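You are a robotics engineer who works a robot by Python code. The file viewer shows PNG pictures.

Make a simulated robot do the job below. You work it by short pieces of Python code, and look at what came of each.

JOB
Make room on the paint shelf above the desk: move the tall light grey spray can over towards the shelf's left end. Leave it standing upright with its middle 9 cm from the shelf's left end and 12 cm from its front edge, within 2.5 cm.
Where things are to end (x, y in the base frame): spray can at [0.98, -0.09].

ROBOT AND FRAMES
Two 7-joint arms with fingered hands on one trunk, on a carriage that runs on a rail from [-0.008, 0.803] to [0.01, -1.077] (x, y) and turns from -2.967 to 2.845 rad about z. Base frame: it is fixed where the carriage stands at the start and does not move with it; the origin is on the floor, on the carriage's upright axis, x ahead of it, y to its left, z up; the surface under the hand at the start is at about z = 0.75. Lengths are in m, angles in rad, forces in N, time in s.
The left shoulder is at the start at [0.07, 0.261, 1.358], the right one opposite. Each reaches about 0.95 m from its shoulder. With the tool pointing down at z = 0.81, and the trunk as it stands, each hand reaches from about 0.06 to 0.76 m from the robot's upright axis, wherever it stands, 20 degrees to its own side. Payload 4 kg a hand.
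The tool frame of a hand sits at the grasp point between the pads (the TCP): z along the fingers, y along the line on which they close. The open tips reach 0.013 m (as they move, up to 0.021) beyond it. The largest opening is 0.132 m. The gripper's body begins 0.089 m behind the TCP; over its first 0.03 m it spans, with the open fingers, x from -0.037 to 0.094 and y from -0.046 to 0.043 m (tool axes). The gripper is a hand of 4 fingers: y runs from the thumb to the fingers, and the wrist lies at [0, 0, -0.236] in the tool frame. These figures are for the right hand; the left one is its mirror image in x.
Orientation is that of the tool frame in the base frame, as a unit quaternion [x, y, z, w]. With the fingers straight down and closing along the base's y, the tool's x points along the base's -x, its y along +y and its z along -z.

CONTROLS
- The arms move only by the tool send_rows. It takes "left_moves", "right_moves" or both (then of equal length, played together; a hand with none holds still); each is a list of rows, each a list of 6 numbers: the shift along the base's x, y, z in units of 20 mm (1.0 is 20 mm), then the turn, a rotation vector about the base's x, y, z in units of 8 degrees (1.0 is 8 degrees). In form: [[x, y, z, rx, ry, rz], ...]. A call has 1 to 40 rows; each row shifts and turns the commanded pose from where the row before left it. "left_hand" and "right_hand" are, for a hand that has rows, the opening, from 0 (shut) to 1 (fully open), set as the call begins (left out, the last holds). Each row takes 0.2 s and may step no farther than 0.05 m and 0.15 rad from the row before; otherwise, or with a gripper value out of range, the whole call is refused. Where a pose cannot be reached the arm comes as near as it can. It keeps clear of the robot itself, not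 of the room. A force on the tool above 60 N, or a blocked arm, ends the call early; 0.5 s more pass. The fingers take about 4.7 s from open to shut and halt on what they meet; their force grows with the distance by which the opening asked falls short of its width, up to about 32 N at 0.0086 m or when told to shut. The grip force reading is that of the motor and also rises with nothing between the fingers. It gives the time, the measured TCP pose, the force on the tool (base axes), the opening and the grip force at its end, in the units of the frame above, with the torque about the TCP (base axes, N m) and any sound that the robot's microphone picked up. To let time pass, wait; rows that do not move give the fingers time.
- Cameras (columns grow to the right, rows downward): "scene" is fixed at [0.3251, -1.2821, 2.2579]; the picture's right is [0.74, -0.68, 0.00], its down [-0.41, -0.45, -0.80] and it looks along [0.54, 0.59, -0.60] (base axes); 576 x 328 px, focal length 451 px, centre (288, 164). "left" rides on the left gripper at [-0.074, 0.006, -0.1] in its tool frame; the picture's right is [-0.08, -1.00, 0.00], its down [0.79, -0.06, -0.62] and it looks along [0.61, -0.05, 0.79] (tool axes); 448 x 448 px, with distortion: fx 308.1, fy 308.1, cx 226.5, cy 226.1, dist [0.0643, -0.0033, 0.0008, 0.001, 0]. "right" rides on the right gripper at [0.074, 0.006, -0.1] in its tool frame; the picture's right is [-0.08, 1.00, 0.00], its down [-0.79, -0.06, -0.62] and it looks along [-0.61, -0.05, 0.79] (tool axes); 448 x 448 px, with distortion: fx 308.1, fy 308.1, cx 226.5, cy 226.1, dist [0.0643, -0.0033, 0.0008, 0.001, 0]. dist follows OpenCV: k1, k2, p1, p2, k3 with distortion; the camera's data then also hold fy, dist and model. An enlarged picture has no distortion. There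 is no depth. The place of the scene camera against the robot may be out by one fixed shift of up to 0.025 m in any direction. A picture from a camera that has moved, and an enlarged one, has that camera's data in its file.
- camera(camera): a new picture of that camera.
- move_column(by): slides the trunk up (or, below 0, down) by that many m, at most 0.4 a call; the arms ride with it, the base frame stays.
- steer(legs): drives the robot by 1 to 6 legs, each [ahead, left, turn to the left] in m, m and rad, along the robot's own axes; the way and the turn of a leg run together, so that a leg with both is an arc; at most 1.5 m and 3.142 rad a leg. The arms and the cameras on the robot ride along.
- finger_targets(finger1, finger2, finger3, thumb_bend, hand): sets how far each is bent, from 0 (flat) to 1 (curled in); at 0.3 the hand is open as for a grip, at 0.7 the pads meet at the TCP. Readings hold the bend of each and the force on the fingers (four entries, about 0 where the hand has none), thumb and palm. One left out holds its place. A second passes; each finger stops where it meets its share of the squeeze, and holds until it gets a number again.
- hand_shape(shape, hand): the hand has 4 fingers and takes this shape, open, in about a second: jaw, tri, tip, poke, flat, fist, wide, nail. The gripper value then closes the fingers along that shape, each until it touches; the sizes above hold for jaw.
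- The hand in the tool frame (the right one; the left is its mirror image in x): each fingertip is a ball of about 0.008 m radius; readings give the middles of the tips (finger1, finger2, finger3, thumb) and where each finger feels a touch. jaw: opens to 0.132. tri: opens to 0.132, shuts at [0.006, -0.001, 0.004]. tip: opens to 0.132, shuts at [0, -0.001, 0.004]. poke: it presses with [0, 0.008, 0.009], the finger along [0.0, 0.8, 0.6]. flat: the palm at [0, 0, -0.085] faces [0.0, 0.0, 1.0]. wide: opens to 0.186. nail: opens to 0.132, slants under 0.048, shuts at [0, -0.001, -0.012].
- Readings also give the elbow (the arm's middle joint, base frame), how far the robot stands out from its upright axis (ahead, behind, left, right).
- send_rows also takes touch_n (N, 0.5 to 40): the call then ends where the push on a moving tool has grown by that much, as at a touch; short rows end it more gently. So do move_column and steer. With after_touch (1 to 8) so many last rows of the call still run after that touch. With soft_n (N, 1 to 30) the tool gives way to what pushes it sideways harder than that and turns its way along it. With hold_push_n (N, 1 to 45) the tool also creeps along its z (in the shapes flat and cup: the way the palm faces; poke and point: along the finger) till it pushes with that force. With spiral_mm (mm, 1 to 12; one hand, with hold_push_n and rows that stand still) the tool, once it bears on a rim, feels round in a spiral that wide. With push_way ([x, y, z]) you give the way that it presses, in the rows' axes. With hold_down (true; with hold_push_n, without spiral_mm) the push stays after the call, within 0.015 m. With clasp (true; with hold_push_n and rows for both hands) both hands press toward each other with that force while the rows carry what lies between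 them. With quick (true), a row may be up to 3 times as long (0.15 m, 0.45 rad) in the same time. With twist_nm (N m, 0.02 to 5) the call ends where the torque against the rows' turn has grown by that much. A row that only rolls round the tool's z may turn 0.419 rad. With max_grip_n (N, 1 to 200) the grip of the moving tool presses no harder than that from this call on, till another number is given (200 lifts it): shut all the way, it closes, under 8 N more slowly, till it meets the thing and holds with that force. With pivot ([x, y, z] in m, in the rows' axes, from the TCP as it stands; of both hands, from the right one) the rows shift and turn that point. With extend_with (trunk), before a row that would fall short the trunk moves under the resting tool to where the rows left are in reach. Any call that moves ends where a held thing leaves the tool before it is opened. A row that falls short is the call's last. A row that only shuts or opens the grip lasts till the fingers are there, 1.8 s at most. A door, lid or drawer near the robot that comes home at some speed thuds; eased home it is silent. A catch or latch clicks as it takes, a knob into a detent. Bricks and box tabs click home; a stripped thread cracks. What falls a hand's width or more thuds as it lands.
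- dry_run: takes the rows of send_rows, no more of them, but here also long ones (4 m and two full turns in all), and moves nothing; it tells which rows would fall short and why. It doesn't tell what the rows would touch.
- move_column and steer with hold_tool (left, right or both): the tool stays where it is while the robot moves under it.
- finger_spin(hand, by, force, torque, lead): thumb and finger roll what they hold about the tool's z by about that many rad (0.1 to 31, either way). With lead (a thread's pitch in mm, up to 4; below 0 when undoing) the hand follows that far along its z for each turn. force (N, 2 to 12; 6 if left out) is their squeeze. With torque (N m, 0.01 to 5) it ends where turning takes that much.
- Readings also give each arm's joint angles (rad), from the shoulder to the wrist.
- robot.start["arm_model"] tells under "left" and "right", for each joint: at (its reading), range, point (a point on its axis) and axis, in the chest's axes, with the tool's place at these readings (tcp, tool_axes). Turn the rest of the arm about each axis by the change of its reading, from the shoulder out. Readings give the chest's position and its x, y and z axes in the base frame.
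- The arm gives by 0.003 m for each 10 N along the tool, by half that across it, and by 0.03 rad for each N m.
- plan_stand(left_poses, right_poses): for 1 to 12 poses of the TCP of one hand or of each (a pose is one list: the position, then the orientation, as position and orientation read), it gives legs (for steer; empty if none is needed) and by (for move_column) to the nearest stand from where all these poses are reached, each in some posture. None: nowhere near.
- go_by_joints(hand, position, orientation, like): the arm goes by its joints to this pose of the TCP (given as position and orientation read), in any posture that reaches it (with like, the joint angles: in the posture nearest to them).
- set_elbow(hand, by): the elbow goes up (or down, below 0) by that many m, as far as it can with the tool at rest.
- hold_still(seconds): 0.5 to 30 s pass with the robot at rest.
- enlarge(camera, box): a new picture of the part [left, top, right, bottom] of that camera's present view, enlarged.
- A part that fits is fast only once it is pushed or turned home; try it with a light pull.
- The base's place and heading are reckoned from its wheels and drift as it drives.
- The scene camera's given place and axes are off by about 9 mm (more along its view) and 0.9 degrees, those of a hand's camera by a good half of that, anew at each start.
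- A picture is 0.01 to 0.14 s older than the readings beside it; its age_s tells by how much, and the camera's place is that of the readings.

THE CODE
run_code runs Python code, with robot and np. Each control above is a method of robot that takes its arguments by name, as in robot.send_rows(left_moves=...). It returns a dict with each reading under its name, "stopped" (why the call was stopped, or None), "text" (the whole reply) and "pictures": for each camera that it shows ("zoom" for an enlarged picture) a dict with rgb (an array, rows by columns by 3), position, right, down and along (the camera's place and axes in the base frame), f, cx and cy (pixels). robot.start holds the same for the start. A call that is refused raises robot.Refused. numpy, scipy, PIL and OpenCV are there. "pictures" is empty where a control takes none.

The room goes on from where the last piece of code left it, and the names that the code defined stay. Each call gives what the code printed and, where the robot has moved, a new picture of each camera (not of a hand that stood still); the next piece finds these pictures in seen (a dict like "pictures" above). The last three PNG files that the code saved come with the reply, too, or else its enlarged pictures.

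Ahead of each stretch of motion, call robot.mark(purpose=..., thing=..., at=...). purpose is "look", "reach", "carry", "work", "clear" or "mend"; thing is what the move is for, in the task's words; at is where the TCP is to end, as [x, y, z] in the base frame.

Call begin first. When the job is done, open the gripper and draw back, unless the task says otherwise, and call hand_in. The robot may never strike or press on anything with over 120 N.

Request:
begin()

```text
The code runs in /workdir/runs/start0.
clock: 0.0
left_position: [0.4741, 0.0953, 1.6268]
left_orientation: [0.0, 1.0, -0.001, 0.0]
left_ft_force: [0.7, -0.5, 0.3]
left_wrist_torque: [0.0, 0.0, -0.04]
left_finger_gap: 0.1318
left_grip_force: 0.0
left_shape: jaw
left_bend: [0.3, 0.3, 0.3, 0.3]
left_finger forces: [0.1, 0.0, 0.0, 0.1, 0.0, 0.0]
left_fingertips: [[-0.023, 0.074, 0.0057], [0.0002, 0.0743, 0.0046], [0.0229, 0.0743, 0.0057], [-0.0004, -0.0763, 0.0037]]
left_joint angles: [2.756, 0.051, -2.56, 0.812, -0.276, 2.011, -1.157]
left_elbow: [0.2367, 0.2643, 1.6916]
right_position: [0.3849, -0.2958, 1.5797]
right_orientation: [0.0, 1.0, 0.0, 0.001]
right_ft_force: [0.2, 0.5, 0.3]
right_wrist_torque: [0.04, -0.01, -0.02]
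right_finger_gap: 0.1319
right_grip_force: 0.0
right_shape: jaw
right_bend: [0.3, 0.3, 0.3, 0.3]
right_finger forces: [0.0, 0.0, 0.0, 0.0, 0.0, 0.1]
right_fingertips: [[0.0228, 0.0744, 0.0045], [-0.0005, 0.0741, 0.0054], [-0.0226, 0.0742, 0.0054], [-0.0005, -0.0752, 0.0035]]
right_joint angles: [-0.084, 2.56, 0.56, 1.412, -0.572, 1.925, 1.957]
right_elbow: [0.1243, -0.4548, 1.674]
trunk travel left (down, up): [-0.835, 0.105]
robot x, y, heading: [0.0022, -0.001, -0.003]
stands out: [0.574, 0.219, 1.014, 1.288]
chest position: [0.0002, 0.0007, 1.358]
chest axes: [[1.0, 0.0, 0.0], [0.0, 1.0, 0.0], [0.0, 0.0, 1.0]]
at 0 s; pictures: scene, right, left
```

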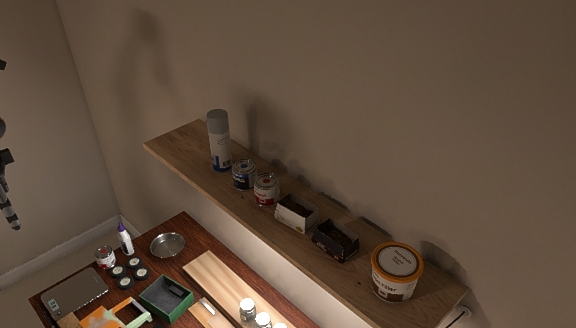

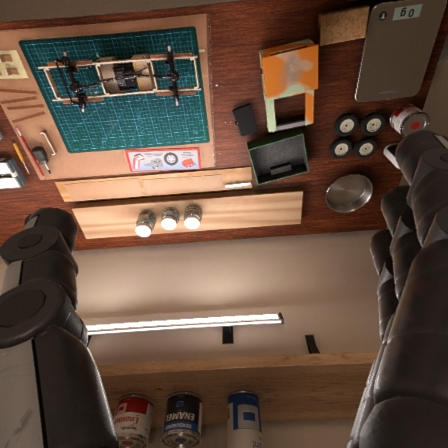

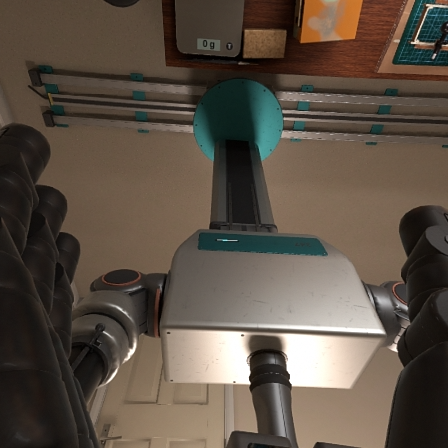

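```python
from PIL import Image
import json
S=robot.start
for k,p in S['pictures'].items():
    print(k,{a:(b if a!='rgb' else b.shape) for a,b in p.items()})
print(json.dumps(S['arm_model']))
z1=robot.enlarge(camera='scene',box=[130,95,290,215])
z2=robot.enlarge(camera='scene',box=[330,200,490,328])
z3=robot.enlarge(camera='right',box=[90,300,390,448])
for z in (z1,z2,z3):
    print({a:(b if a!='rgb' else b.shape) for a,b in z['pictures']['zoom'].items()})
```

```text
scene {'position': array([ 0.3251, -1.2821,  2.2579]), 'right': array([ 0.7365, -0.6764,  0.    ]), 'down': array([-0.4091, -0.4454, -0.7964]), 'along': array([ 0.5387,  0.5865, -0.6048]), 'f': 450.6, 'cx': 288.0, 'cy': 164.0, 'age_s': 0.034, 'rgb': (328, 576, 3)}
right {'position': array([ 0.311 , -0.2895,  1.6801]), 'right': array([7.850e-02, 9.969e-01, 7.000e-04]), 'down': array([ 0.7834, -0.0622,  0.6184]), 'along': array([ 0.6166, -0.0479, -0.7858]), 'f': 308.1, 'cx': 226.5, 'cy': 226.1, 'fy': 308.1, 'dist': array([ 0.0643, -0.0033,  0.0008,  0.001 ,  0.    ]), 'model': 'radial', 'age_s': 0.05, 'rgb': (448, 448, 3)}
left {'position': array([0.5486, 0.102 , 1.726 ]), 'right': array([ 0.0784, -0.9969,  0.0011]), 'down': array([-0.7853, -0.0612,  0.616 ]), 'along': array([-0.6141, -0.0492, -0.7877]), 'f': 308.1, 'cx': 226.5, 'cy': 226.1, 'fy': 308.1, 'dist': array([ 0.0643, -0.0033,  0.0008,  0.001 ,  0.    ]), 'model': 'radial', 'age_s': 0.022, 'rgb': (448, 448, 3)}
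{"left": {"at": [2.75587, 0.05061, -2.56005, 0.81175, -0.27524, 2.00992, -1.15715], "range": [[-1.15192, 2.96706], [-0.40143, 2.56563], [-2.56563, 2.56563], [0.03491, 2.51327], [-2.86234, 2.86234], [-2.00713, 2.00713], [-3.00197, 3.00197]], "point": [[0.07, 0.1879, 0.0], [0.07, 0.261, 0.0], [0.112, 0.2667, 0.1034], [0.2346, 0.2626, 0.3357], [0.3138, 0.2372, 0.4082], [0.4738, 0.0963, 0.5042], [0.4739, 0.0963, 0.4492]], "axis": [[0.0, -1.0, 0.0], [-0.9265, 0.0, 0.3763], [-0.3758, -0.0505, -0.9253], [0.493, 0.8346, -0.2458], [-0.8279, 0.3632, -0.4274], [0.4019, 0.9157, -0.0002], [-0.0022, 0.0012, 1.0]], "slides": [false, false, false, false, false, false, false], "tcp": [0.4743, 0.096, 0.2679], "tool_axes": [[-1.0, -0.0001, -0.0022], [-0.0001, 1.0, -0.0012], [0.0022, -0.0012, -1.0]]}, "right": {"at": [-0.08412, 2.56005, 0.56008, 1.4118, -0.57334, 1.9258, 1.95617], "range": [[-1.15192, 2.96706], [-0.40143, 2.56563], [-2.56563, 2.56563], [0.03491, 2.51327], [-2.86234, 2.86234], [-2.00713, 2.00713], [-3.00197, 3.00197]], "point": [[0.07, -0.188, 0.0], [0.07, -0.2611, 0.0], [0.0778, -0.3225, 0.0931], [0.1234, -0.4518, 0.3171], [0.2131, -0.4339, 0.3786], [0.3841, -0.2949, 0.457], [0.3841, -0.2949, 0.402]], "axis": [[0.0, -1.0, 0.0], [-0.9965, 0.0, 0.084], [0.0702, -0.5494, 0.8326], [-0.4902, 0.7079, 0.5084], [0.8689, 0.3513, 0.3487], [-0.3748, 0.9271, 0.0001], [0.001, 0.0005, -1.0]], "slides": [false, false, false, false, false, false, false], "tcp": [0.3843, -0.2948, 0.2206], "tool_axes": [[-1.0, 0.0012, -0.001], [0.0012, 1.0, 0.0005], [0.001, 0.0005, -1.0]]}}
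{'position': array([ 0.3251, -1.2821,  2.2579]), 'right': array([ 0.7365, -0.6764,  0.    ]), 'down': array([-0.4091, -0.4454, -0.7964]), 'along': array([ 0.5387,  0.5865, -0.6048]), 'f': 1231.6, 'cx': 501.2, 'cy': 188.6, 'age_s': 0.034, 'rgb': (328, 576, 3)}
{'position': array([ 0.3251, -1.2821,  2.2579]), 'right': array([ 0.7365, -0.6764,  0.    ]), 'down': array([-0.4091, -0.4454, -0.7964]), 'along': array([ 0.5387,  0.5865, -0.6048]), 'f': 1154.6, 'cx': -24.6, 'cy': -92.2, 'age_s': 0.034, 'rgb': (328, 576, 3)}
{'position': array([ 0.311 , -0.2895,  1.6801]), 'right': array([7.850e-02, 9.969e-01, 7.000e-04]), 'down': array([ 0.7834, -0.0622,  0.6184]), 'along': array([ 0.6166, -0.0479, -0.7858]), 'f': 468.8, 'cx': 204.6, 'cy': 113.2, 'age_s': 0.05, 'rgb': (448, 448, 3)}
at 0 s; pictures: 002_zoom.png, 003_zoom.png, 004_zoom.png
```

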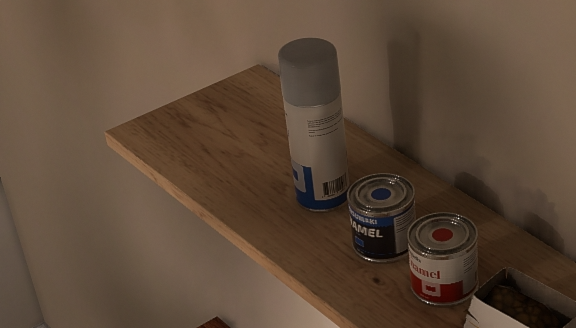

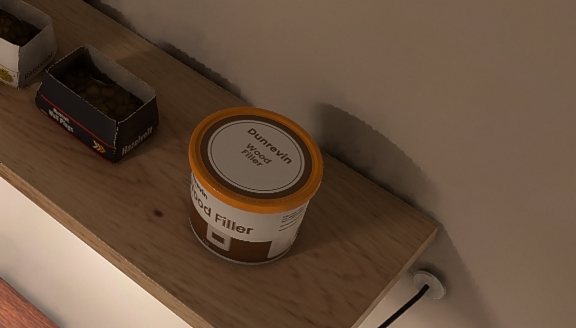

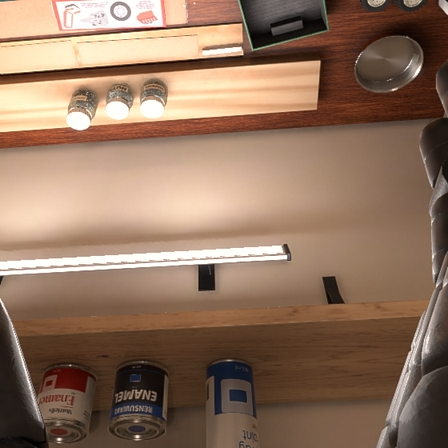

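```python
def ray(p,u,v):
    d=p['along']+p['right']*(u-p['cx'])/p['f']+p['down']*(v-p['cy'])/p.get('fy',p['f'])
    return np.array(p['position']),d/np.linalg.norm(d)
def onz(p,u,v,z):
    o,d=ray(p,u,v); return o+d*(z-o[2])/d[2]
def tri(*rs):
    A=np.zeros((3,3));b=np.zeros(3)
    for o,d in rs:
        M=np.eye(3)-np.outer(d,d);A+=M;b+=M@o
    x=np.linalg.solve(A,b)
    return x,[np.linalg.norm(np.cross(x-o,d)) for o,d in rs]
def proj(p,X):
    d=np.array(X)-p['position']
    return np.array([p['cx']+p['f']*(d@p['right'])/(d@p['along']),p['cy']+p['f']*(d@p['down'])/(d@p['along'])])
def save(p,name,s=2,gain=1.0):
    im=np.clip(p['rgb'].astype(float)*gain,0,255).astype(np.uint8)
    I=Image.fromarray(im); I=I.resize((I.width*s,I.height*s),Image.BICUBIC); I.save(name)
Z1,Z2,Z3=[z['pictures']['zoom'] for z in (z1,z2,z3)]
A=robot.enlarge(camera='scene',box=[135,100,285,185])['pictures']['zoom']
B=robot.enlarge(camera='right',box=[140,320,290,448])['pictures']['zoom']
save(A,'a.png',2,1.8); save(B,'b.png',2,1.6)
print(tri(ray(Z1,382,194),ray(Z3,138,429)))
print(tri(ray(Z1,442,234),ray(Z3,60,433)))
for z in (1.2,1.25,1.3,1.35,1.4):
    print(z,onz(Z1,105,131,z),onz(Z1,259,65,z),onz(Z2,439,224,z))
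```

```text
(array([ 0.9403173 , -0.42338477,  1.46626842]), [np.float64(0.009557671684122767), np.float64(0.00955767168412307)])
(array([ 0.94377502, -0.51887144,  1.46689509]), [np.float64(0.009572604102872605), np.float64(0.009572604102872846)])
1.2 [0.9232544  0.25553194 1.2       ] [1.20169227 0.25819777 1.2       ] [ 1.25377847 -1.03407327  1.2       ]
1.25 [0.89498356 0.18285816 1.25      ] [1.1602615  0.18539799 1.25      ] [ 1.20988592 -1.04579587  1.25      ]
1.3 [0.86671272 0.11018437 1.3       ] [1.11883073 0.11259821 1.3       ] [ 1.16599338 -1.05751847  1.3       ]
1.35 [0.83844189 0.03751059 1.35      ] [1.07739996 0.03979843 1.35      ] [ 1.12210083 -1.06924106  1.35      ]
1.4 [ 0.81017105 -0.0351632   1.4       ] [ 1.03596918 -0.03300135  1.4       ] [ 1.07820829 -1.08096366  1.4       ]
at 0 s; pictures: a.png, b.png
```

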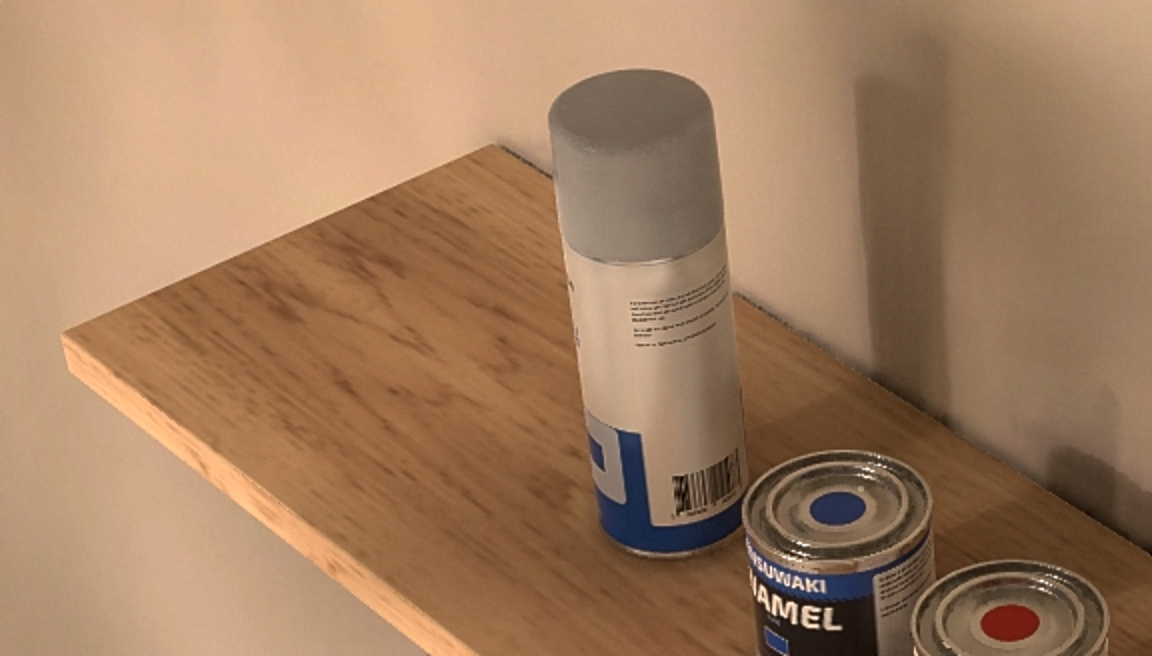

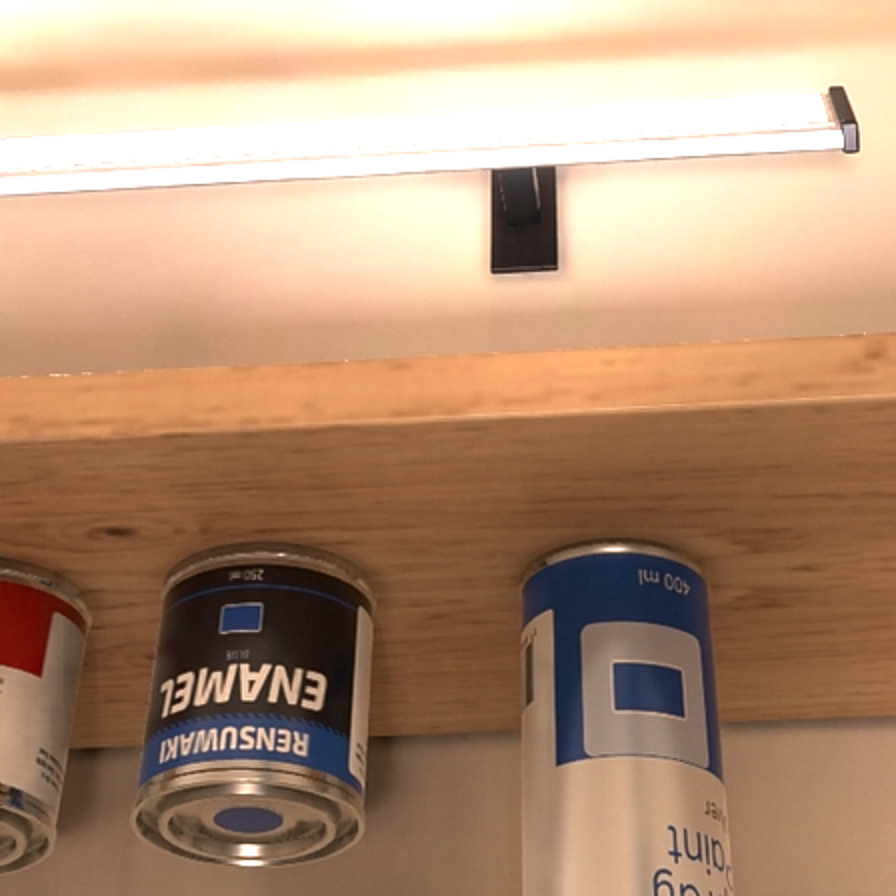

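```python
from scipy.spatial.transform import Rotation as R
sc=S['pictures']['scene']
for h in ('left','right'):
    Rm=R.from_quat(S[h+'_orientation'])
    for t in S[h+'_fingertips']:
        X=np.array(S[h+'_position'])+Rm.apply(t); print(h,X.round(3),proj(sc,X).round(1))
C=robot.enlarge(camera='scene',box=[0,140,170,240])['pictures']['zoom']
D=robot.enlarge(camera='scene',box=[70,200,300,328])['pictures']['zoom']
E=robot.enlarge(camera='right',box=[120,60,440,380])['pictures']['zoom']
save(C,'a.png',2,1.8); save(D,'b.png',2,1.0); save(E,'c.png',2,1.0)
```

```text
left [0.497 0.169 1.621] [-1.9 93. ]
left [0.474 0.17  1.622] [-10.7  95.2]
left [0.451 0.17  1.621] [-19.1  98.1]
left [0.475 0.019 1.623] [  5.3 114.4]
right [ 0.362 -0.221  1.575] [ -6.8 188. ]
right [ 0.385 -0.222  1.574] [  4.1 184. ]
right [ 0.408 -0.222  1.574] [ 14. 180.]
right [ 0.385 -0.371  1.576] [ 24.8 215.7]
at 0 s; pictures: a.png, b.png, c.png
```

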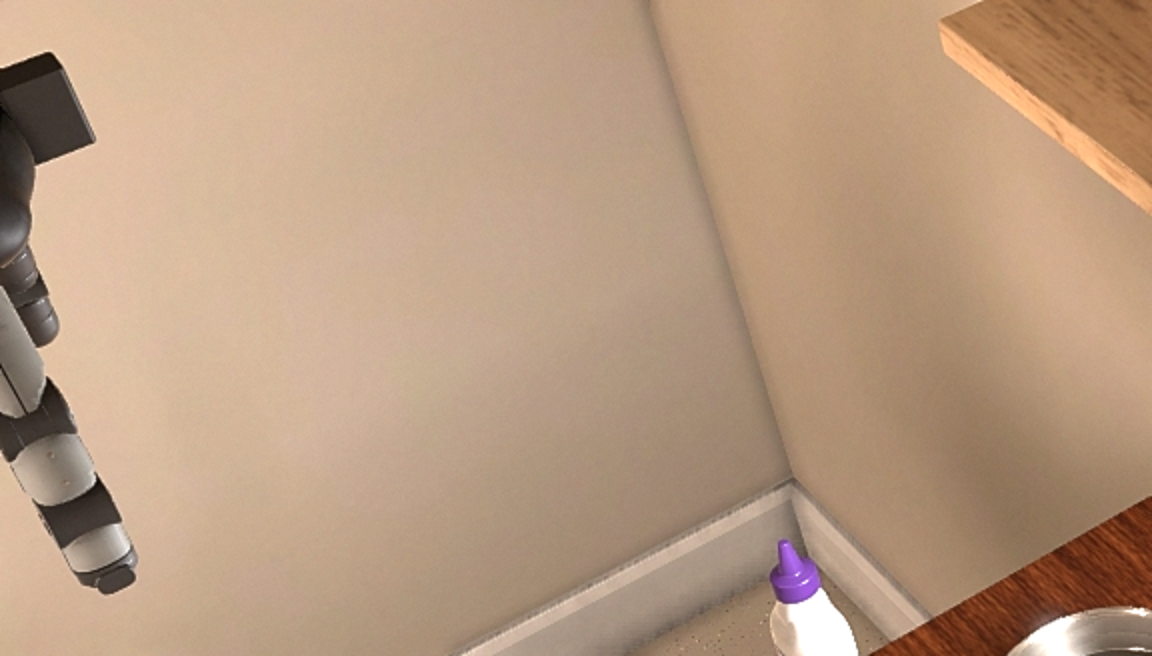

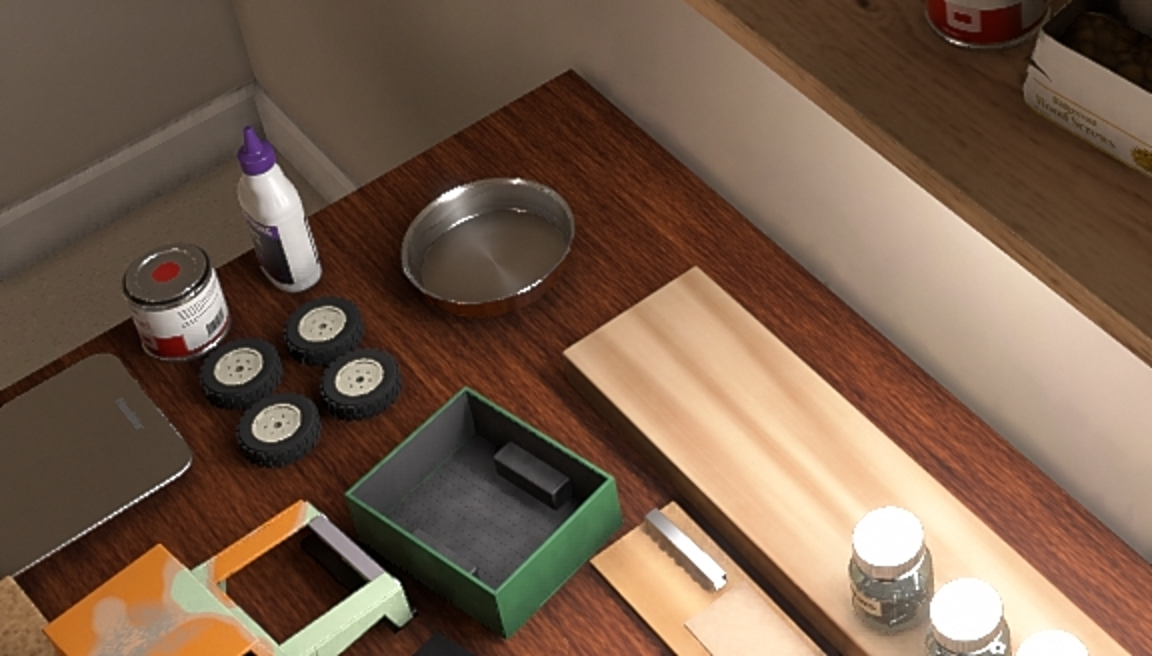

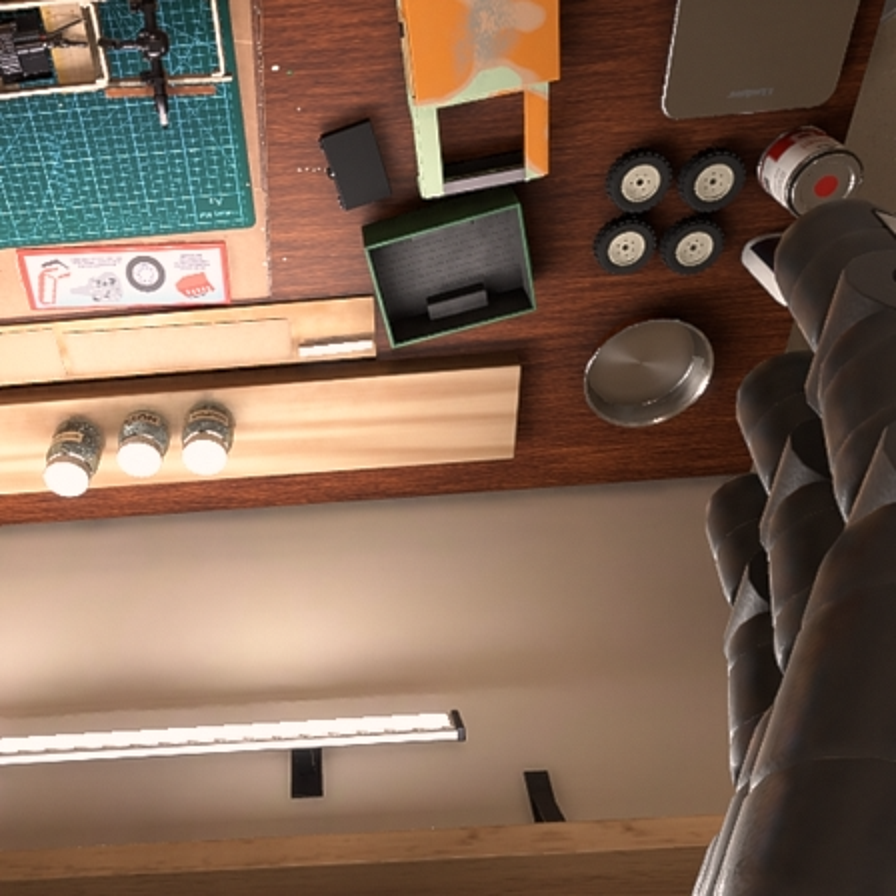

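```python
from scipy.optimize import least_squares
def adj(p,x):
    q=dict(p); Rr=R.from_rotvec(x[3:6])
    q['position']=np.array(p['position'])+x[:3]
    for k in ('right','down','along'): q[k]=Rr.apply(p[k])
    return q
h=lambda u,v:(u/2,v/2)
pairs=[((A,*h(837,508)),(B,*h(248,819))),
((A,*h(1010,623)),(Z3,60,433)),
((Z1,376,280),(B,*h(117,533))),
((D,*h(239,368)),(E,*h(713,182))),
((D,*h(322,326)),(E,*h(692,246))),
((D,*h(360,379)),(E,*h(626,247))),
((D,*h(277,425)),(E,*h(640,183))),
((D,*h(166,272)),(E,*h(826,186))),
((D,*h(564,353)),(E,*h(520,366))),
((D,*h(696,267)),(E,*h(514,457))),
((D,*h(466,389)),(E,*h(535,311))),
((D,*h(613,477)),(E,*h(392,346))),
((D,*h(888,533)),(E,*h(204,457))),
((D,*h(967,605)),(E,*h(139,460))),
]
thumb=np.array(S['right_position'])+R.from_quat(S['right_orientation']).apply(S['right_fingertips'][3])
def res(x,full=False):
    r=list(x[:3]/0.018)+list(x[3:6]/0.011)+list(x[6:9]/0.004)+list(x[9:12]/0.006)
    Ps=[]
    for a,b in pairs:
        pa=adj(a[0],x[:6]);pb=adj(b[0],x[6:12])
        X,_=tri(ray(pa,*a[1:]),ray(pb,*b[1:])); Ps.append(X)
        r+=list((proj(pa,X)-a[1:])/pa['f']/0.001)+list((proj(pb,X)-b[1:])/pb['f']/0.0015)
    r+=list((proj(adj(C,x[:6]),thumb)-h(110,568))/C['f']/0.003)
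    zs=x[12]
    r.append((Ps[2][2]-zs)/0.002)
    r.append((Ps[0][2]-Ps[1][2])/0.003)
    r.append((Ps[8][2]-Ps[9][2])/0.002)
    # front edge & back edge
    FL=onz(adj(A,x[:6]),*h(62,334),zs); BL=onz(adj(A,x[:6]),*h(494,144),zs); F2=onz(adj(A,x[:6]),*h(478,656),zs)
    BR=onz(adj(Z2,x[:6]),439,224,zs)
    f1=onz(adj(B,x[6:12]),*h(0,443),zs); f2=onz(adj(B,x[6:12]),*h(896,396),zs)
    r.append((f2[0]-F2[0])/0.003); r.append((f1[0]-f2[0])/0.004); r.append((BR[0]-BL[0])/0.01)
    r.append((FL[0]-0.86)/0.006); r.append((FL[1]-0.0)/0.006)
    if full: return Ps,FL,BL,F2,BR,f1,f2
    return np.array(r)
sol=least_squares(res,np.r_[np.zeros(12),1.37]); xs=sol.x
np.set_printoptions(precision=4,suppress=True)
print(xs,sol.cost); print(res(xs).round(1))
out=res(xs,True)
for P in out[0]: print(P)
print(out[1:])
```

```text
[-0.0026 -0.0043  0.0031  0.0126 -0.0071 -0.0229 -0.0003  0.001   0.0003
  0.0066  0.0017  0.0017  1.3945] 8.188249605051785
[-0.1 -0.2  0.2  1.1 -0.6 -2.1 -0.1  0.2  0.1  1.1  0.3  0.3  0.1  0.4
  0.2  0.6  0.  -0.7 -0.4 -1.   0.   0.2  0.1  0.2  0.1 -0.1  0.  -0.2
 -0.2  0.5  0.3  0.6  0.   0.1  0.1  0.   0.3 -0.3 -0.1 -0.6  0.   0.1
  0.1  0.1  0.2 -0.2 -0.1 -0.3  0.1 -0.2 -0.1 -0.2  0.4 -0.8 -0.3 -1.
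 -0.1  0.4  0.2  0.4 -0.1  0.4  0.2  0.4 -0.1  0.3  0.2  0.3 -0.2 -0.
  0.6  0.   0.5 -0.6  0.9  0.6 -0.3 -0.1]
[ 0.9692 -0.4217  1.4635]
[ 0.9712 -0.5197  1.4634]
[ 0.9219 -0.4644  1.3957]
[0.6747 0.1173 0.7824]
[0.7464 0.1101 0.782 ]
[0.7424 0.039  0.7791]
[0.6697 0.0418 0.7812]
[0.666  0.2047 0.8367]
[ 0.8743 -0.0701  0.7969]
[ 1.0107 -0.0674  0.796 ]
[ 0.7888 -0.0651  0.8198]
[ 0.8233 -0.2211  0.8188]
[ 0.9194 -0.4442  0.8756]
[ 0.9262 -0.5231  0.8639]
(array([ 0.8584, -0.0008,  1.3945]), array([1.0951, 0.0022, 1.3945]), array([ 0.8607, -0.3232,  1.3945]), array([ 1.1011, -1.0881,  1.3945]), array([ 0.8625, -0.4886,  1.3945]), array([ 0.8589, -0.2142,  1.3945]))
at 0 s; pictures: none, as the robot has not moved
```

```python
import cv2
Aa=adj(A,xs[:6]);Ba=adj(B,xs[6:12]);zs=xs[12]
def circ(c,r,z,n=360):
    t=np.linspace(0,2*np.pi,n);return np.c_[c[0]+r*np.cos(t),c[1]+r*np.sin(t),np.full(n,z)]
def dist_c(p,c,r,z,uv):
    X=onz(p,*uv,z);return np.linalg.norm(X[:2]-c)-r
def rc(x):
    c=x[:2];r=x[2]
    o=[dist_c(Aa,c,r,zs,h(*q)) for q in [(605,535),(630,553),(665,559),(700,555),(735,537)]]
    o+=[dist_c(Ba,c,r,zs,h(*q)) for q in [(612,539),(560,550),(670,550),(524,580),(704,578)]]
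    o+=[dist_c(Aa,c,r-0.001,x[3],h(*q)) for q in [(549,118),(635,69),(712,103),(580,82),(690,80)]]
    return o
s2=least_squares(rc,[0.98,-0.3,0.033,1.59]);print(s2.x,np.round(s2.fun,4))
def side(yaw,pitch=0,roll=1):
    # z along the heading, pitched down; roll=+1: tool x up
    z=np.array([np.cos(yaw)*np.cos(pitch),np.sin(yaw)*np.cos(pitch),-np.sin(pitch)])
    y=np.array([np.sin(yaw),-np.cos(yaw),0])*roll
    x=np.cross(y,z);return R.from_matrix(np.c_[x,y,z])
can=s2.x[:2]
for hand,roll in (('right',1),('right',-1),('left',-1),('left',1)):
  for yaw in (0,15,-15):
    for pitch in (0,25):
        q=list(side(np.radians(yaw),np.radians(pitch),roll).as_quat())
        poses=[[0.80,can[1],1.53]+q,[can[0],can[1],1.51]+q,[0.98,-0.09,1.51]+q,[0.82,-0.09,1.53]+q]
        poses=[[float(v) for v in p] for p in poses]
        r=robot.plan_stand(**{hand+'_poses':poses})
        print(hand,roll,yaw,pitch,r['text'])
```

```text
[ 0.9742 -0.3036  0.0306  1.5907] [ 0.0008 -0.     -0.0006 -0.0005 -0.0007  0.0002 -0.0004 -0.0022  0.0008
 -0.0006  0.0021  0.0002  0.0012  0.0004 -0.0006]
right 1 0 0 legs: [[0.0, 0.0, 0.524]]
by: 0.0
right 1 0 25 legs: [[0.0, 0.0, 1.047]]
by: 0.1
right 1 15 0 legs: [[0.0, 0.0, 0.524]]
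by: 0.1
right 1 15 25 legs: [[0.0006, -0.0656, 0.0], [0.0, 0.0, 1.047]]
by: 0.1
right 1 -15 0 legs: [[0.0, 0.0, 0.524]]
by: 0.1
right 1 -15 25 legs: [[0.0, 0.0, 1.047]]
by: 0.1
right -1 0 0 legs: [[0.0, 0.0, 0.524]]
by: 0.0
right -1 0 25 legs: [[0.0, 0.0, 1.047]]
by: 0.1
right -1 15 0 legs: [[0.0, 0.0, 0.524]]
by: 0.1
right -1 15 25 legs: [[0.0006, -0.0656, 0.0], [0.0, 0.0, 1.047]]
by: 0.1
right -1 -15 0 legs: [[0.0, 0.0, 0.524]]
by: 0.1
right -1 -15 25 legs: [[0.0, 0.0, 1.047]]
by: 0.1
left -1 0 0 legs: [[0.0007, -0.0707, 0.0], [0.0, 0.0, -1.047]]
by: 0.0
left -1 0 25 legs: [[0.0014, -0.1406, 0.0], [0.0, 0.0, -1.047]]
by: 0.1
left -1 15 0 legs: [[0.0015, -0.1536, 0.0], [0.0, 0.0, -1.047]]
by: 0.0
left -1 15 25 legs: [[0.0021, -0.2156, 0.0], [0.0, 0.0, -1.047]]
by: 0.1
left -1 -15 0 legs: [[0.0006, -0.0656, 0.0], [0.0, 0.0, -1.047]]
by: 0.0
left -1 -15 25 legs: [[0.0007, -0.0707, 0.0], [0.0, 0.0, -1.047]]
by: 0.1
left 1 0 0 legs: [[0.0007, -0.0707, 0.0], [0.0, 0.0, -1.047]]
by: 0.0
left 1 0 25 legs: [[0.0014, -0.1406, 0.0], [0.0, 0.0, -1.047]]
by: 0.1
left 1 15 0 legs: [[0.0015, -0.1536, 0.0], [0.0, 0.0, -1.047]]
by: 0.0
left 1 15 25 legs: [[0.0021, -0.2156, 0.0], [0.0, 0.0, -1.047]]
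by: 0.1
left 1 -15 0 legs: [[0.0006, -0.0656, 0.0], [0.0, 0.0, -1.047]]
by: 0.0
left 1 -15 25 legs: [[0.0007, -0.0707, 0.0], [0.0, 0.0, -1.047]]
by: 0.1
at 0 s; pictures: scene
```

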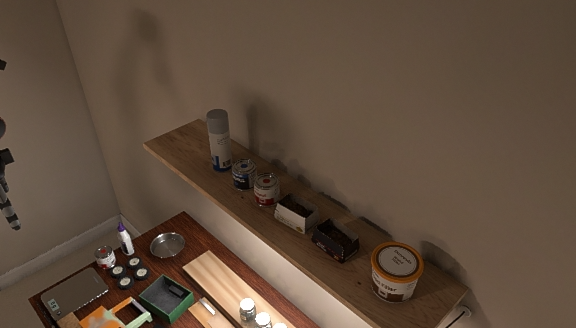

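```python
from scipy.spatial.transform import Slerp
def rows_from(poses):
    out=[]
    for (p0,r0),(p1,r1) in zip(poses[:-1],poses[1:]):
        out.append([float(v) for v in np.r_[(np.array(p1)-np.array(p0))/0.02,(r1*r0.inv()).as_rotvec()/np.radians(8)]])
    return out
def line(p0,r0,p1,r1,n,ease=True):
    sl=Slerp([0,1],R.concatenate([r0,r1])); t=np.linspace(0,1,n+1)
    if ease: t=0.5*t+0.5*(3*t**2-2*t**3)
    return [(np.array(p0)+(np.array(p1)-np.array(p0))*s,sl(min(s,1.0))) for s in t]
p0=np.array(S['right_position']);r0=R.from_quat(S['right_orientation'])
for turn in (0.4,0.524):
  T=R.from_rotvec([0,0,-turn])
  for roll in (-1,1):
    for pitch in (10,):
        g=side(0,np.radians(pitch),roll); ax=g.apply([0,0,1])
        G=np.array([0.978,-0.304,1.503]); P=np.array([0.984,-0.09,1.503])
        W=[G-0.15*ax,G,G+[0,0,0.025],P+[0,0,0.025],P,P-0.17*ax]
        ps=line(p0,r0,T.apply(W[0]),T*g,28 if roll==1 else 16)
        for w in W[1:]:
            ps+=line(*ps[-1],T.apply(w),T*g,2)[1:]
        r=robot.dry_run(right_moves=rows_from(ps))
        print(turn,roll,pitch,r['text'])
```

```text
0.4 -1 10 every row is in reach
right fingertips at the last pose, as now bent (base frame): [[0.746, -0.332, 1.508], [0.75, -0.334, 1.531], [0.753, -0.335, 1.553], [0.691, -0.47, 1.531]]
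0.4 1 10 right hand would fall short: row 4, 5, 6, 7, 8, 9, 10, 11 (row 4: joint 2, 6 at its end (1 is at the shoulder); short by 0.006 m and 0.052 rad; another posture of the arm reaches the last pose; with extend_with the robot looks for a place from which the rows are in reach)
right fingertips at the last pose, as now bent (base frame): [[0.696, -0.472, 1.553], [0.692, -0.47, 1.53], [0.688, -0.469, 1.508], [0.749, -0.333, 1.531]]
0.524 -1 10 every row is in reach
right fingertips at the last pose, as now bent (base frame): [[0.7, -0.422, 1.508], [0.703, -0.424, 1.531], [0.706, -0.426, 1.553], [0.628, -0.553, 1.531]]
0.524 1 10 right hand would fall short: row 4, 5, 6, 7, 8, 9, 10 (row 4: joint 2, 6 at its end (1 is at the shoulder); short by 0.006 m and 0.035 rad; another posture of the arm reaches the last pose; with extend_with the robot looks for a place from which the rows are in reach)
right fingertips at the last pose, as now bent (base frame): [[0.632, -0.554, 1.553], [0.629, -0.552, 1.53], [0.625, -0.55, 1.508], [0.702, -0.423, 1.531]]
at 0 s; pictures: scene
```

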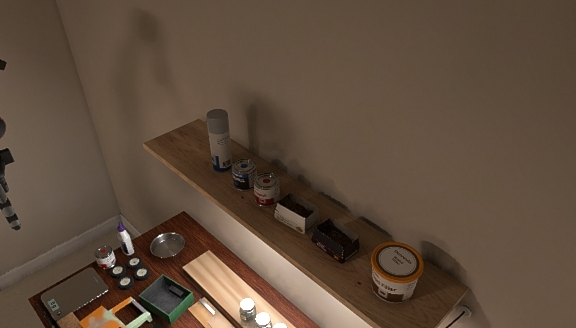

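```python
g=side(0,np.radians(12),-1); ax=g.apply([0,0,1])
G=np.array([0.976,-0.304,1.503]); pre=G-0.16*ax
robot.mark(purpose='reach',thing='tall light grey spray can',at=[float(v) for v in pre])
r=robot.steer(legs=[[0,0,0.4]]); print(r['text'])
def cur(r): return np.array(r['right_position']),R.from_quat(r['right_orientation'])
rows=rows_from(line(*cur(r),pre,g,15))
d=robot.dry_run(right_moves=rows); print(d['text'])
if r['stopped'] is None and 'every row' in d['text']:
    r=robot.send_rows(right_moves=rows,right_hand=1.0); print(r['text'])
```

```text
clock: 1.8
left_position: [0.3947, 0.2774, 1.6246]
left_orientation: [-0.206, 0.979, 0.001, 0.001]
left_ft_force: [0.1, 0.1, -0.3]
left_wrist_torque: [0.03, 0.03, 0.0]
left_finger_gap: 0.1318
left_grip_force: 0.2
left_shape: jaw
left_bend: [0.3, 0.3, 0.3, 0.3]
left_finger forces: [0.0, 0.0, 0.0, 0.0, 0.0, 0.0]
left_fingertips: [[-0.023, 0.074, 0.0057], [0.0002, 0.0743, 0.0046], [0.0229, 0.0743, 0.0057], [-0.0004, -0.0763, 0.0037]]
left_joint angles: [2.756, 0.051, -2.56, 0.812, -0.276, 2.011, -1.157]
left_elbow: [0.1082, 0.335, 1.6928]
right_position: [0.4692, -0.1167, 1.5779]
right_orientation: [-0.205, 0.979, 0.001, 0.0]
right_ft_force: [0.4, 0.0, -0.4]
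right_wrist_torque: [-0.01, -0.02, -0.02]
right_finger_gap: 0.1319
right_grip_force: 0.2
right_shape: jaw
right_bend: [0.3, 0.3, 0.3, 0.3]
right_finger forces: [0.0, 0.1, 0.0, 0.1, 0.0, 0.0]
right_fingertips: [[0.0228, 0.0744, 0.0045], [-0.0005, 0.0741, 0.0054], [-0.0226, 0.0742, 0.0054], [-0.0005, -0.0752, 0.0035]]
right_joint angles: [-0.084, 2.56, 0.56, 1.412, -0.572, 1.927, 1.957]
right_elbow: [0.2939, -0.3648, 1.6757]
trunk travel left (down, up): [-0.835, 0.105]
robot x, y, heading: [-0.0014, -0.0025, 0.415]
stands out: [0.574, 0.619, 0.979, 1.231]
chest position: [0.0003, -0.0018, 1.3574]
chest axes: [[0.9154, 0.4027, 0.0003], [-0.4027, 0.9153, 0.0011], [0.0001, -0.0011, 1.0]]
every row is in reach
right fingertips at the last pose, as now bent (base frame): [[0.821, -0.228, 1.513], [0.826, -0.228, 1.536], [0.831, -0.228, 1.558], [0.825, -0.377, 1.536]]
clock: 6.0
left_position: [0.3956, 0.2794, 1.6254]
left_orientation: [-0.206, 0.978, -0.001, 0.001]
left_ft_force: [-0.1, -0.4, -0.6]
left_wrist_torque: [-0.01, 0.01, 0.01]
left_finger_gap: 0.1318
left_grip_force: 0.1
left_shape: jaw
left_bend: [0.3, 0.3, 0.3, 0.3]
left_finger forces: [0.0, 0.1, 0.1, 0.1, 0.0, 0.1]
left_fingertips: [[-0.023, 0.074, 0.0057], [0.0002, 0.0743, 0.0046], [0.0229, 0.0743, 0.0057], [-0.0004, -0.0763, 0.0037]]
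left_joint angles: [2.756, 0.051, -2.56, 0.813, -0.276, 2.009, -1.157]
left_elbow: [0.1087, 0.336, 1.6961]
right_position: [0.8219, -0.3016, 1.5374]
right_orientation: [0.001, 0.779, -0.001, 0.627]
right_ft_force: [-0.1, -0.2, -0.4]
right_wrist_torque: [-0.01, 0.0, -0.05]
right_finger_gap: 0.1319
right_grip_force: 0.2
right_shape: jaw
right_bend: [0.3, 0.3, 0.3, 0.3]
right_finger forces: [0.0, 0.1, 0.0, 0.0, 0.0, 0.0]
right_fingertips: [[0.0228, 0.0744, 0.0045], [-0.0005, 0.0741, 0.0054], [-0.0226, 0.0742, 0.0054], [-0.0005, -0.0752, 0.0035]]
right_joint angles: [0.019, 2.077, 0.271, 1.618, -1.981, 0.738, 2.51]
right_elbow: [0.3216, -0.4943, 1.5453]
right joints allow a turn about the tool's z of: [0.524, -5.934]
trunk travel left (down, up): [-0.835, 0.105]
robot x, y, heading: [-0.0014, -0.0024, 0.417]
stands out: [0.681, 0.62, 0.979, 1.231]
chest position: [-0.0004, 0.0005, 1.3587]
chest axes: [[0.9151, 0.4032, 0.0001], [-0.4032, 0.9151, 0.0], [-0.0001, 0.0, 1.0]]
at 6 s; pictures: scene, right, left
```

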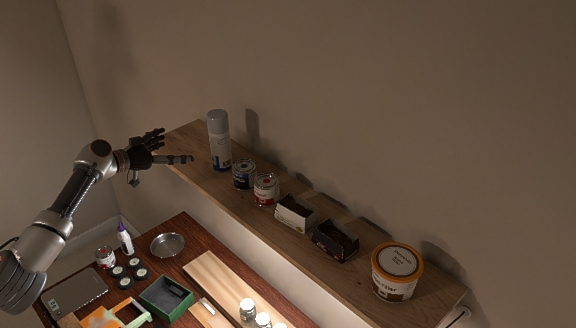

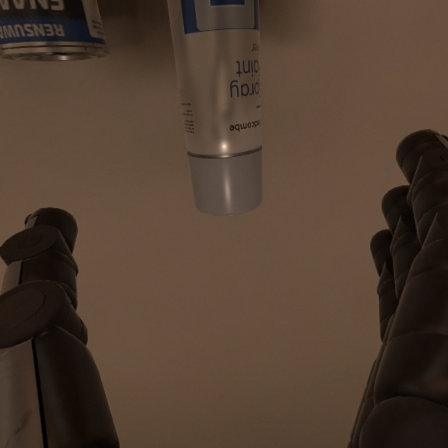

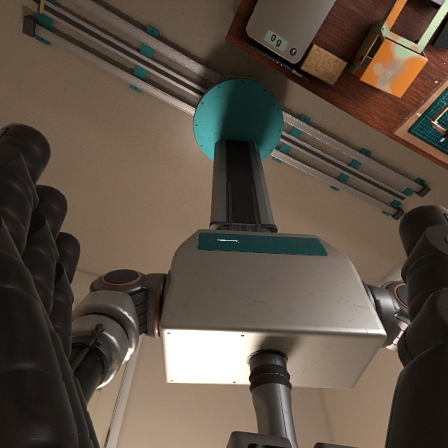

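```python
F=robot.enlarge(camera='right',box=[0,0,300,300])['pictures']['zoom']
H=robot.enlarge(camera='scene',box=[110,100,280,196])['pictures']['zoom']
Ha=adj(H,xs[:6])
def overlay(p,name,pts,gain=1.8):
    im=np.clip(p['rgb'].astype(float)*gain,0,255).astype(np.uint8)
    im=cv2.resize(im,None,fx=2,fy=2,interpolation=cv2.INTER_CUBIC)
    for X in pts:
        u=proj(p,X)*2; cv2.circle(im,(int(round(u[0])),int(round(u[1]))),1,(0,255,0),-1)
    Image.fromarray(im).save(name)
pc,rcur=cur(r)
tips=[pc+rcur.apply(t) for t in r['right_fingertips']]
pts=list(circ(can,0.031,1.591,40))+list(circ(can,0.031,zs,40))+list(circ([0.9692,-0.4217],0.037,1.4635,40))
overlay(F,'a.png',pts); overlay(Ha,'b.png',pts+tips+[F['position']])
print({k:v for k,v in F.items() if k!='rgb'})
```

```text
{'position': array([ 0.7085, -0.2972,  1.4868]), 'right': array([0.0182, 0.9969, 0.0767]), 'down': array([-0.436 , -0.0611,  0.8978]), 'along': array([ 0.8998, -0.0498,  0.4335]), 'f': 472.3, 'cx': 336.1, 'cy': 335.5, 'age_s': 0.047}
at 6 s; pictures: a.png, b.png
```

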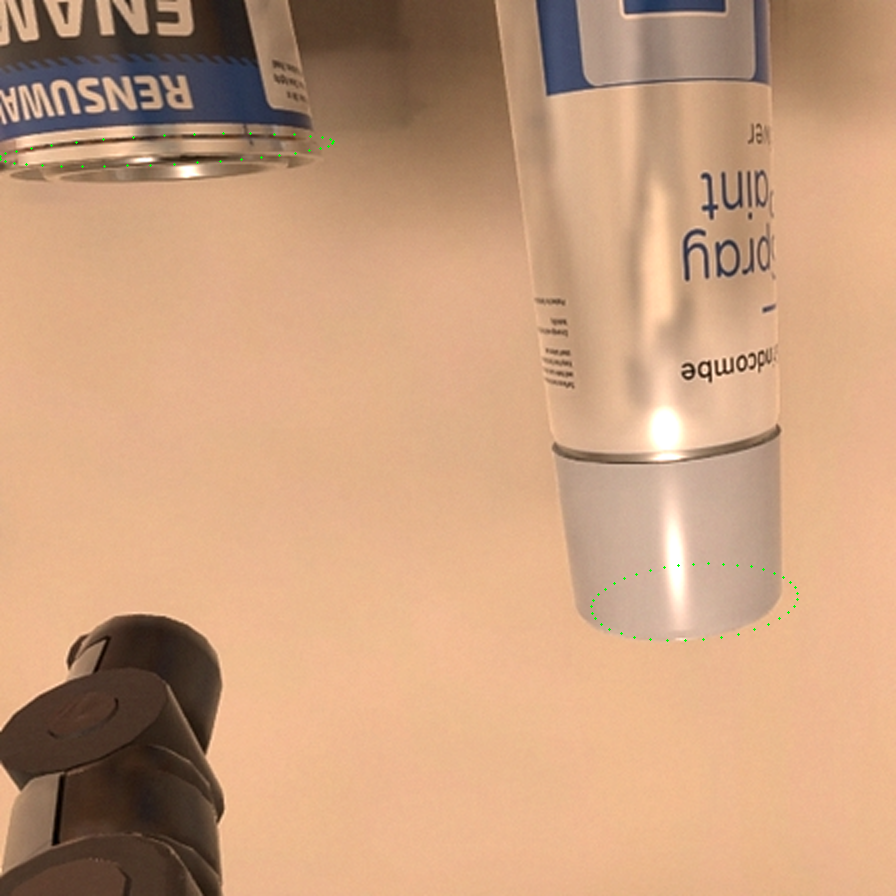

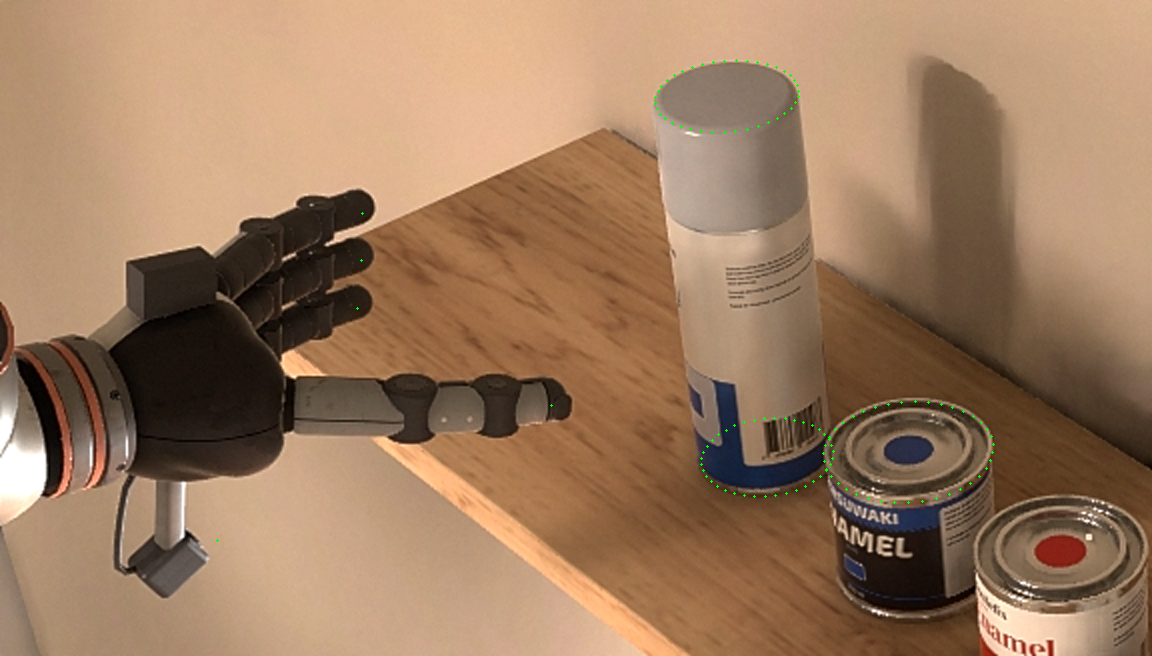

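```python
g=side(0,np.radians(8),-1); ax=g.apply([0,0,1])
G=np.array([0.972,-0.306,1.505])
robot.mark(purpose='reach',thing='tall light grey spray can',at=[float(v) for v in G])
r=robot.send_rows(right_moves=rows_from(line(*cur(r),G,g,9)),right_hand=0.8)
def brief(r):
    for k in r:
        if k.startswith('right') or k in('stopped','clock') or 'sound' in k: print(k,r[k])
brief(r)
if r['stopped'] is None and np.linalg.norm(r['right_ft_force'])<3:
    r=robot.send_rows(right_moves=[[0]*6],right_hand=0.0,max_grip_n=22); print(r['text'])
```

```text
stopped None
clock 8.4
right_position [0.9727, -0.3062, 1.5035]
right_orientation [-0.001, 0.752, 0.002, 0.659]
right_ft_force [-0.6, 0.3, -0.2]
right_wrist_torque [-0.02, 0.0, 0.01]
right_finger_gap 0.1042
right_grip_force 0.1
right_shape jaw
right_bend [0.38, 0.38, 0.38, 0.39]
right_finger forces [0.0, 0.0, 0.1, 0.0, 0.0, 0.1]
right_fingertips [[0.0229, 0.0612, 0.0047], [-0.0004, 0.0608, 0.0051], [-0.0232, 0.0603, 0.0044], [0.0002, -0.0624, 0.0027]]
right_joint angles [-0.56, 2.225, 0.456, 1.094, -1.939, 0.353, 2.524]
right_elbow [0.4228, -0.4121, 1.5443]
right joints allow a turn about the tool's z of [0.698, -6.109]
clock: 11.5
left_position: [0.3945, 0.2798, 1.6261]
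left_orientation: [-0.206, 0.978, -0.001, 0.001]
left_ft_force: [-1.0, 0.3, 0.2]
left_mean force: [0.2, -0.09, 0.1]
left_wrist_torque: [-0.04, 0.0, 0.03]
left_finger_gap: 0.1318
left_grip_force: 0.0
left_shape: jaw
left_bend: [0.3, 0.3, 0.3, 0.3]
left_finger forces: [0.1, 0.0, 0.0, 0.0, 0.0, 0.1]
left_fingertips: [[-0.023, 0.074, 0.0057], [0.0002, 0.0743, 0.0046], [0.0229, 0.0743, 0.0057], [-0.0004, -0.0763, 0.0037]]
left_joint angles: [2.756, 0.051, -2.56, 0.813, -0.276, 2.009, -1.157]
left_elbow: [0.1087, 0.336, 1.6961]
right_position: [0.9724, -0.3061, 1.5036]
right_orientation: [0.0, 0.752, 0.002, 0.659]
right_ft_force: [-0.1, 0.9, 0.1]
right_mean force: [0.13, 0.68, 0.11]
right_wrist_torque: [0.05, 0.04, 0.0]
right_finger_gap: 0.0594
right_grip_force: 21.9
right_shape: jaw
right_bend: [0.53, 0.53, 0.53, 0.51]
right_finger forces: [7.6, 7.5, 7.7, 0.0, 21.4, 0.0]
right_fingertips: [[0.0232, 0.0372, 0.0053], [0.0008, 0.0367, 0.0057], [-0.0229, 0.0359, 0.0048], [-0.0001, -0.0412, 0.0038]]
right_touch: [[0.0232, 0.0322, 0.0061], [0.0, 0.0306, 0.0049], [-0.0225, 0.031, 0.005], [-0.0002, -0.0341, 0.0036]]
right_joint angles: [-0.56, 2.225, 0.456, 1.094, -1.934, 0.353, 2.52]
right_elbow: [0.4227, -0.4129, 1.5436]
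right joints allow a turn about the tool's z of: [0.698, -6.283]
trunk travel left (down, up): [-0.835, 0.105]
robot x, y, heading: [-0.0014, -0.0024, 0.417]
stands out: [0.8, 0.62, 0.979, 1.231]
chest position: [-0.0003, 0.001, 1.3587]
chest axes: [[0.9151, 0.4033, -0.0001], [-0.4033, 0.9151, -0.0003], [0.0, 0.0004, 1.0]]
at 12 s; pictures: scene, right
```

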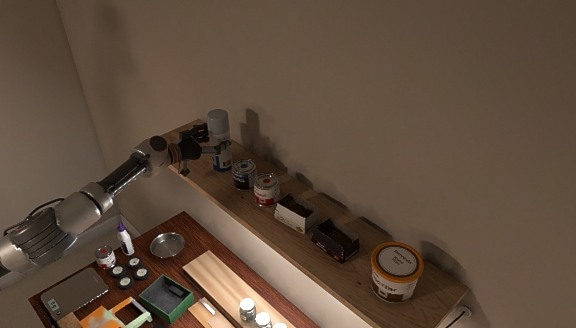

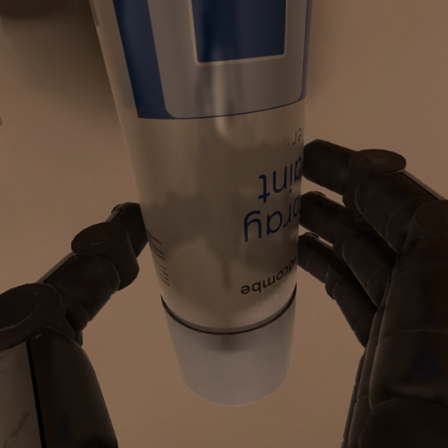

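```python
Pl=G+np.array([0.005,0.215,0.0])
robot.mark(purpose='carry',thing='tall light grey spray can',at=[float(v) for v in Pl])
fr=[0,0,0.02,0.08,0.18,0.31,0.45,0.59,0.72,0.84,0.93,0.98,1.0,1.0]
hz=[0,0.007,0.016,0.023,0.027,0.029,0.029,0.029,0.028,0.026,0.022,0.017,0.012,0.008]
ps=[(G+(Pl-G)*f+np.array([0,0,z]),g) for f,z in zip(fr,hz)]
rows=rows_from(ps)
d=robot.dry_run(right_moves=rows); print(d['text'])
if 'every row' in d['text']:
    r=robot.send_rows(right_moves=rows); brief(r)
    if r['stopped'] is None and r['right_finger_gap']>0.055:
        r=robot.send_rows(right_moves=[[0,0,-0.125,0,0,0]]*6,touch_n=3.0); brief(r)
H=robot.enlarge(camera='scene',box=[110,75,280,171])['pictures']['zoom']; Ha=adj(H,xs[:6])
overlay(Ha,'a.png',list(circ([0.98,-0.09],0.031,1.591,40))+list(circ([0.98,-0.09],0.031,zs,40)))
```

```text
every row is in reach
right fingertips at the last pose, as now bent (base frame): [[0.978, -0.054, 1.489], [0.981, -0.054, 1.512], [0.984, -0.055, 1.534], [0.979, -0.132, 1.512]]
stopped None
clock 15.1
right_position [0.9775, -0.0901, 1.5109]
right_orientation [0.0, 0.752, 0.002, 0.659]
right_ft_force [0.7, 0.1, -4.2]
right_wrist_torque [-0.02, 0.04, 0.01]
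right_finger_gap 0.0591
right_grip_force 21.5
right_shape jaw
right_bend [0.53, 0.53, 0.53, 0.51]
right_finger forces [7.2, 7.4, 7.8, 0.1, 22.2, 0.1]
right_fingertips [[0.0232, 0.0372, 0.0053], [-0.0005, 0.0363, 0.0052], [-0.0229, 0.0359, 0.0048], [0.0001, -0.0406, 0.0046]]
right_touch [[0.0228, 0.0312, 0.0066], [0.0, 0.031, 0.0049], [-0.023, 0.0317, 0.0037], [0.0003, -0.0352, 0.0041]]
right_joint angles [-0.883, 2.48, 0.972, 1.063, -2.255, 0.74, 2.773]
right_elbow [0.4841, -0.3021, 1.54]
right joints allow a turn about the tool's z of [0.349, -5.76]
stopped stopped in row 6 (right hand): the force on the tool changed by as much as was asked; the commanded pose now lies on the row's line, as far along as the tool got
clock 16.8
right_position [0.9761, -0.0894, 1.504]
right_orientation [-0.001, 0.753, 0.002, 0.658]
right_ft_force [0.1, 0.5, -2.9]
right_wrist_torque [-0.02, 0.08, -0.02]
right_finger_gap 0.0591
right_grip_force 22.1
right_shape jaw
right_bend [0.53, 0.53, 0.53, 0.51]
right_finger forces [7.7, 7.5, 7.8, 0.0, 22.3, 0.0]
right_fingertips [[0.0232, 0.0372, 0.0053], [-0.0005, 0.0363, 0.0052], [-0.0229, 0.0359, 0.0048], [0.0001, -0.0406, 0.0046]]
right_touch [[0.0229, 0.0309, 0.0061], [-0.0003, 0.0312, 0.0055], [-0.0224, 0.0318, 0.0044], [-0.0001, -0.035, 0.0043]]
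right_joint angles [-0.888, 2.473, 0.965, 1.086, -2.279, 0.744, 2.805]
right_elbow [0.4842, -0.3034, 1.5401]
right joints allow a turn about the tool's z of [0.349, -5.934]
at 17 s; pictures: scene, right, a.png
```

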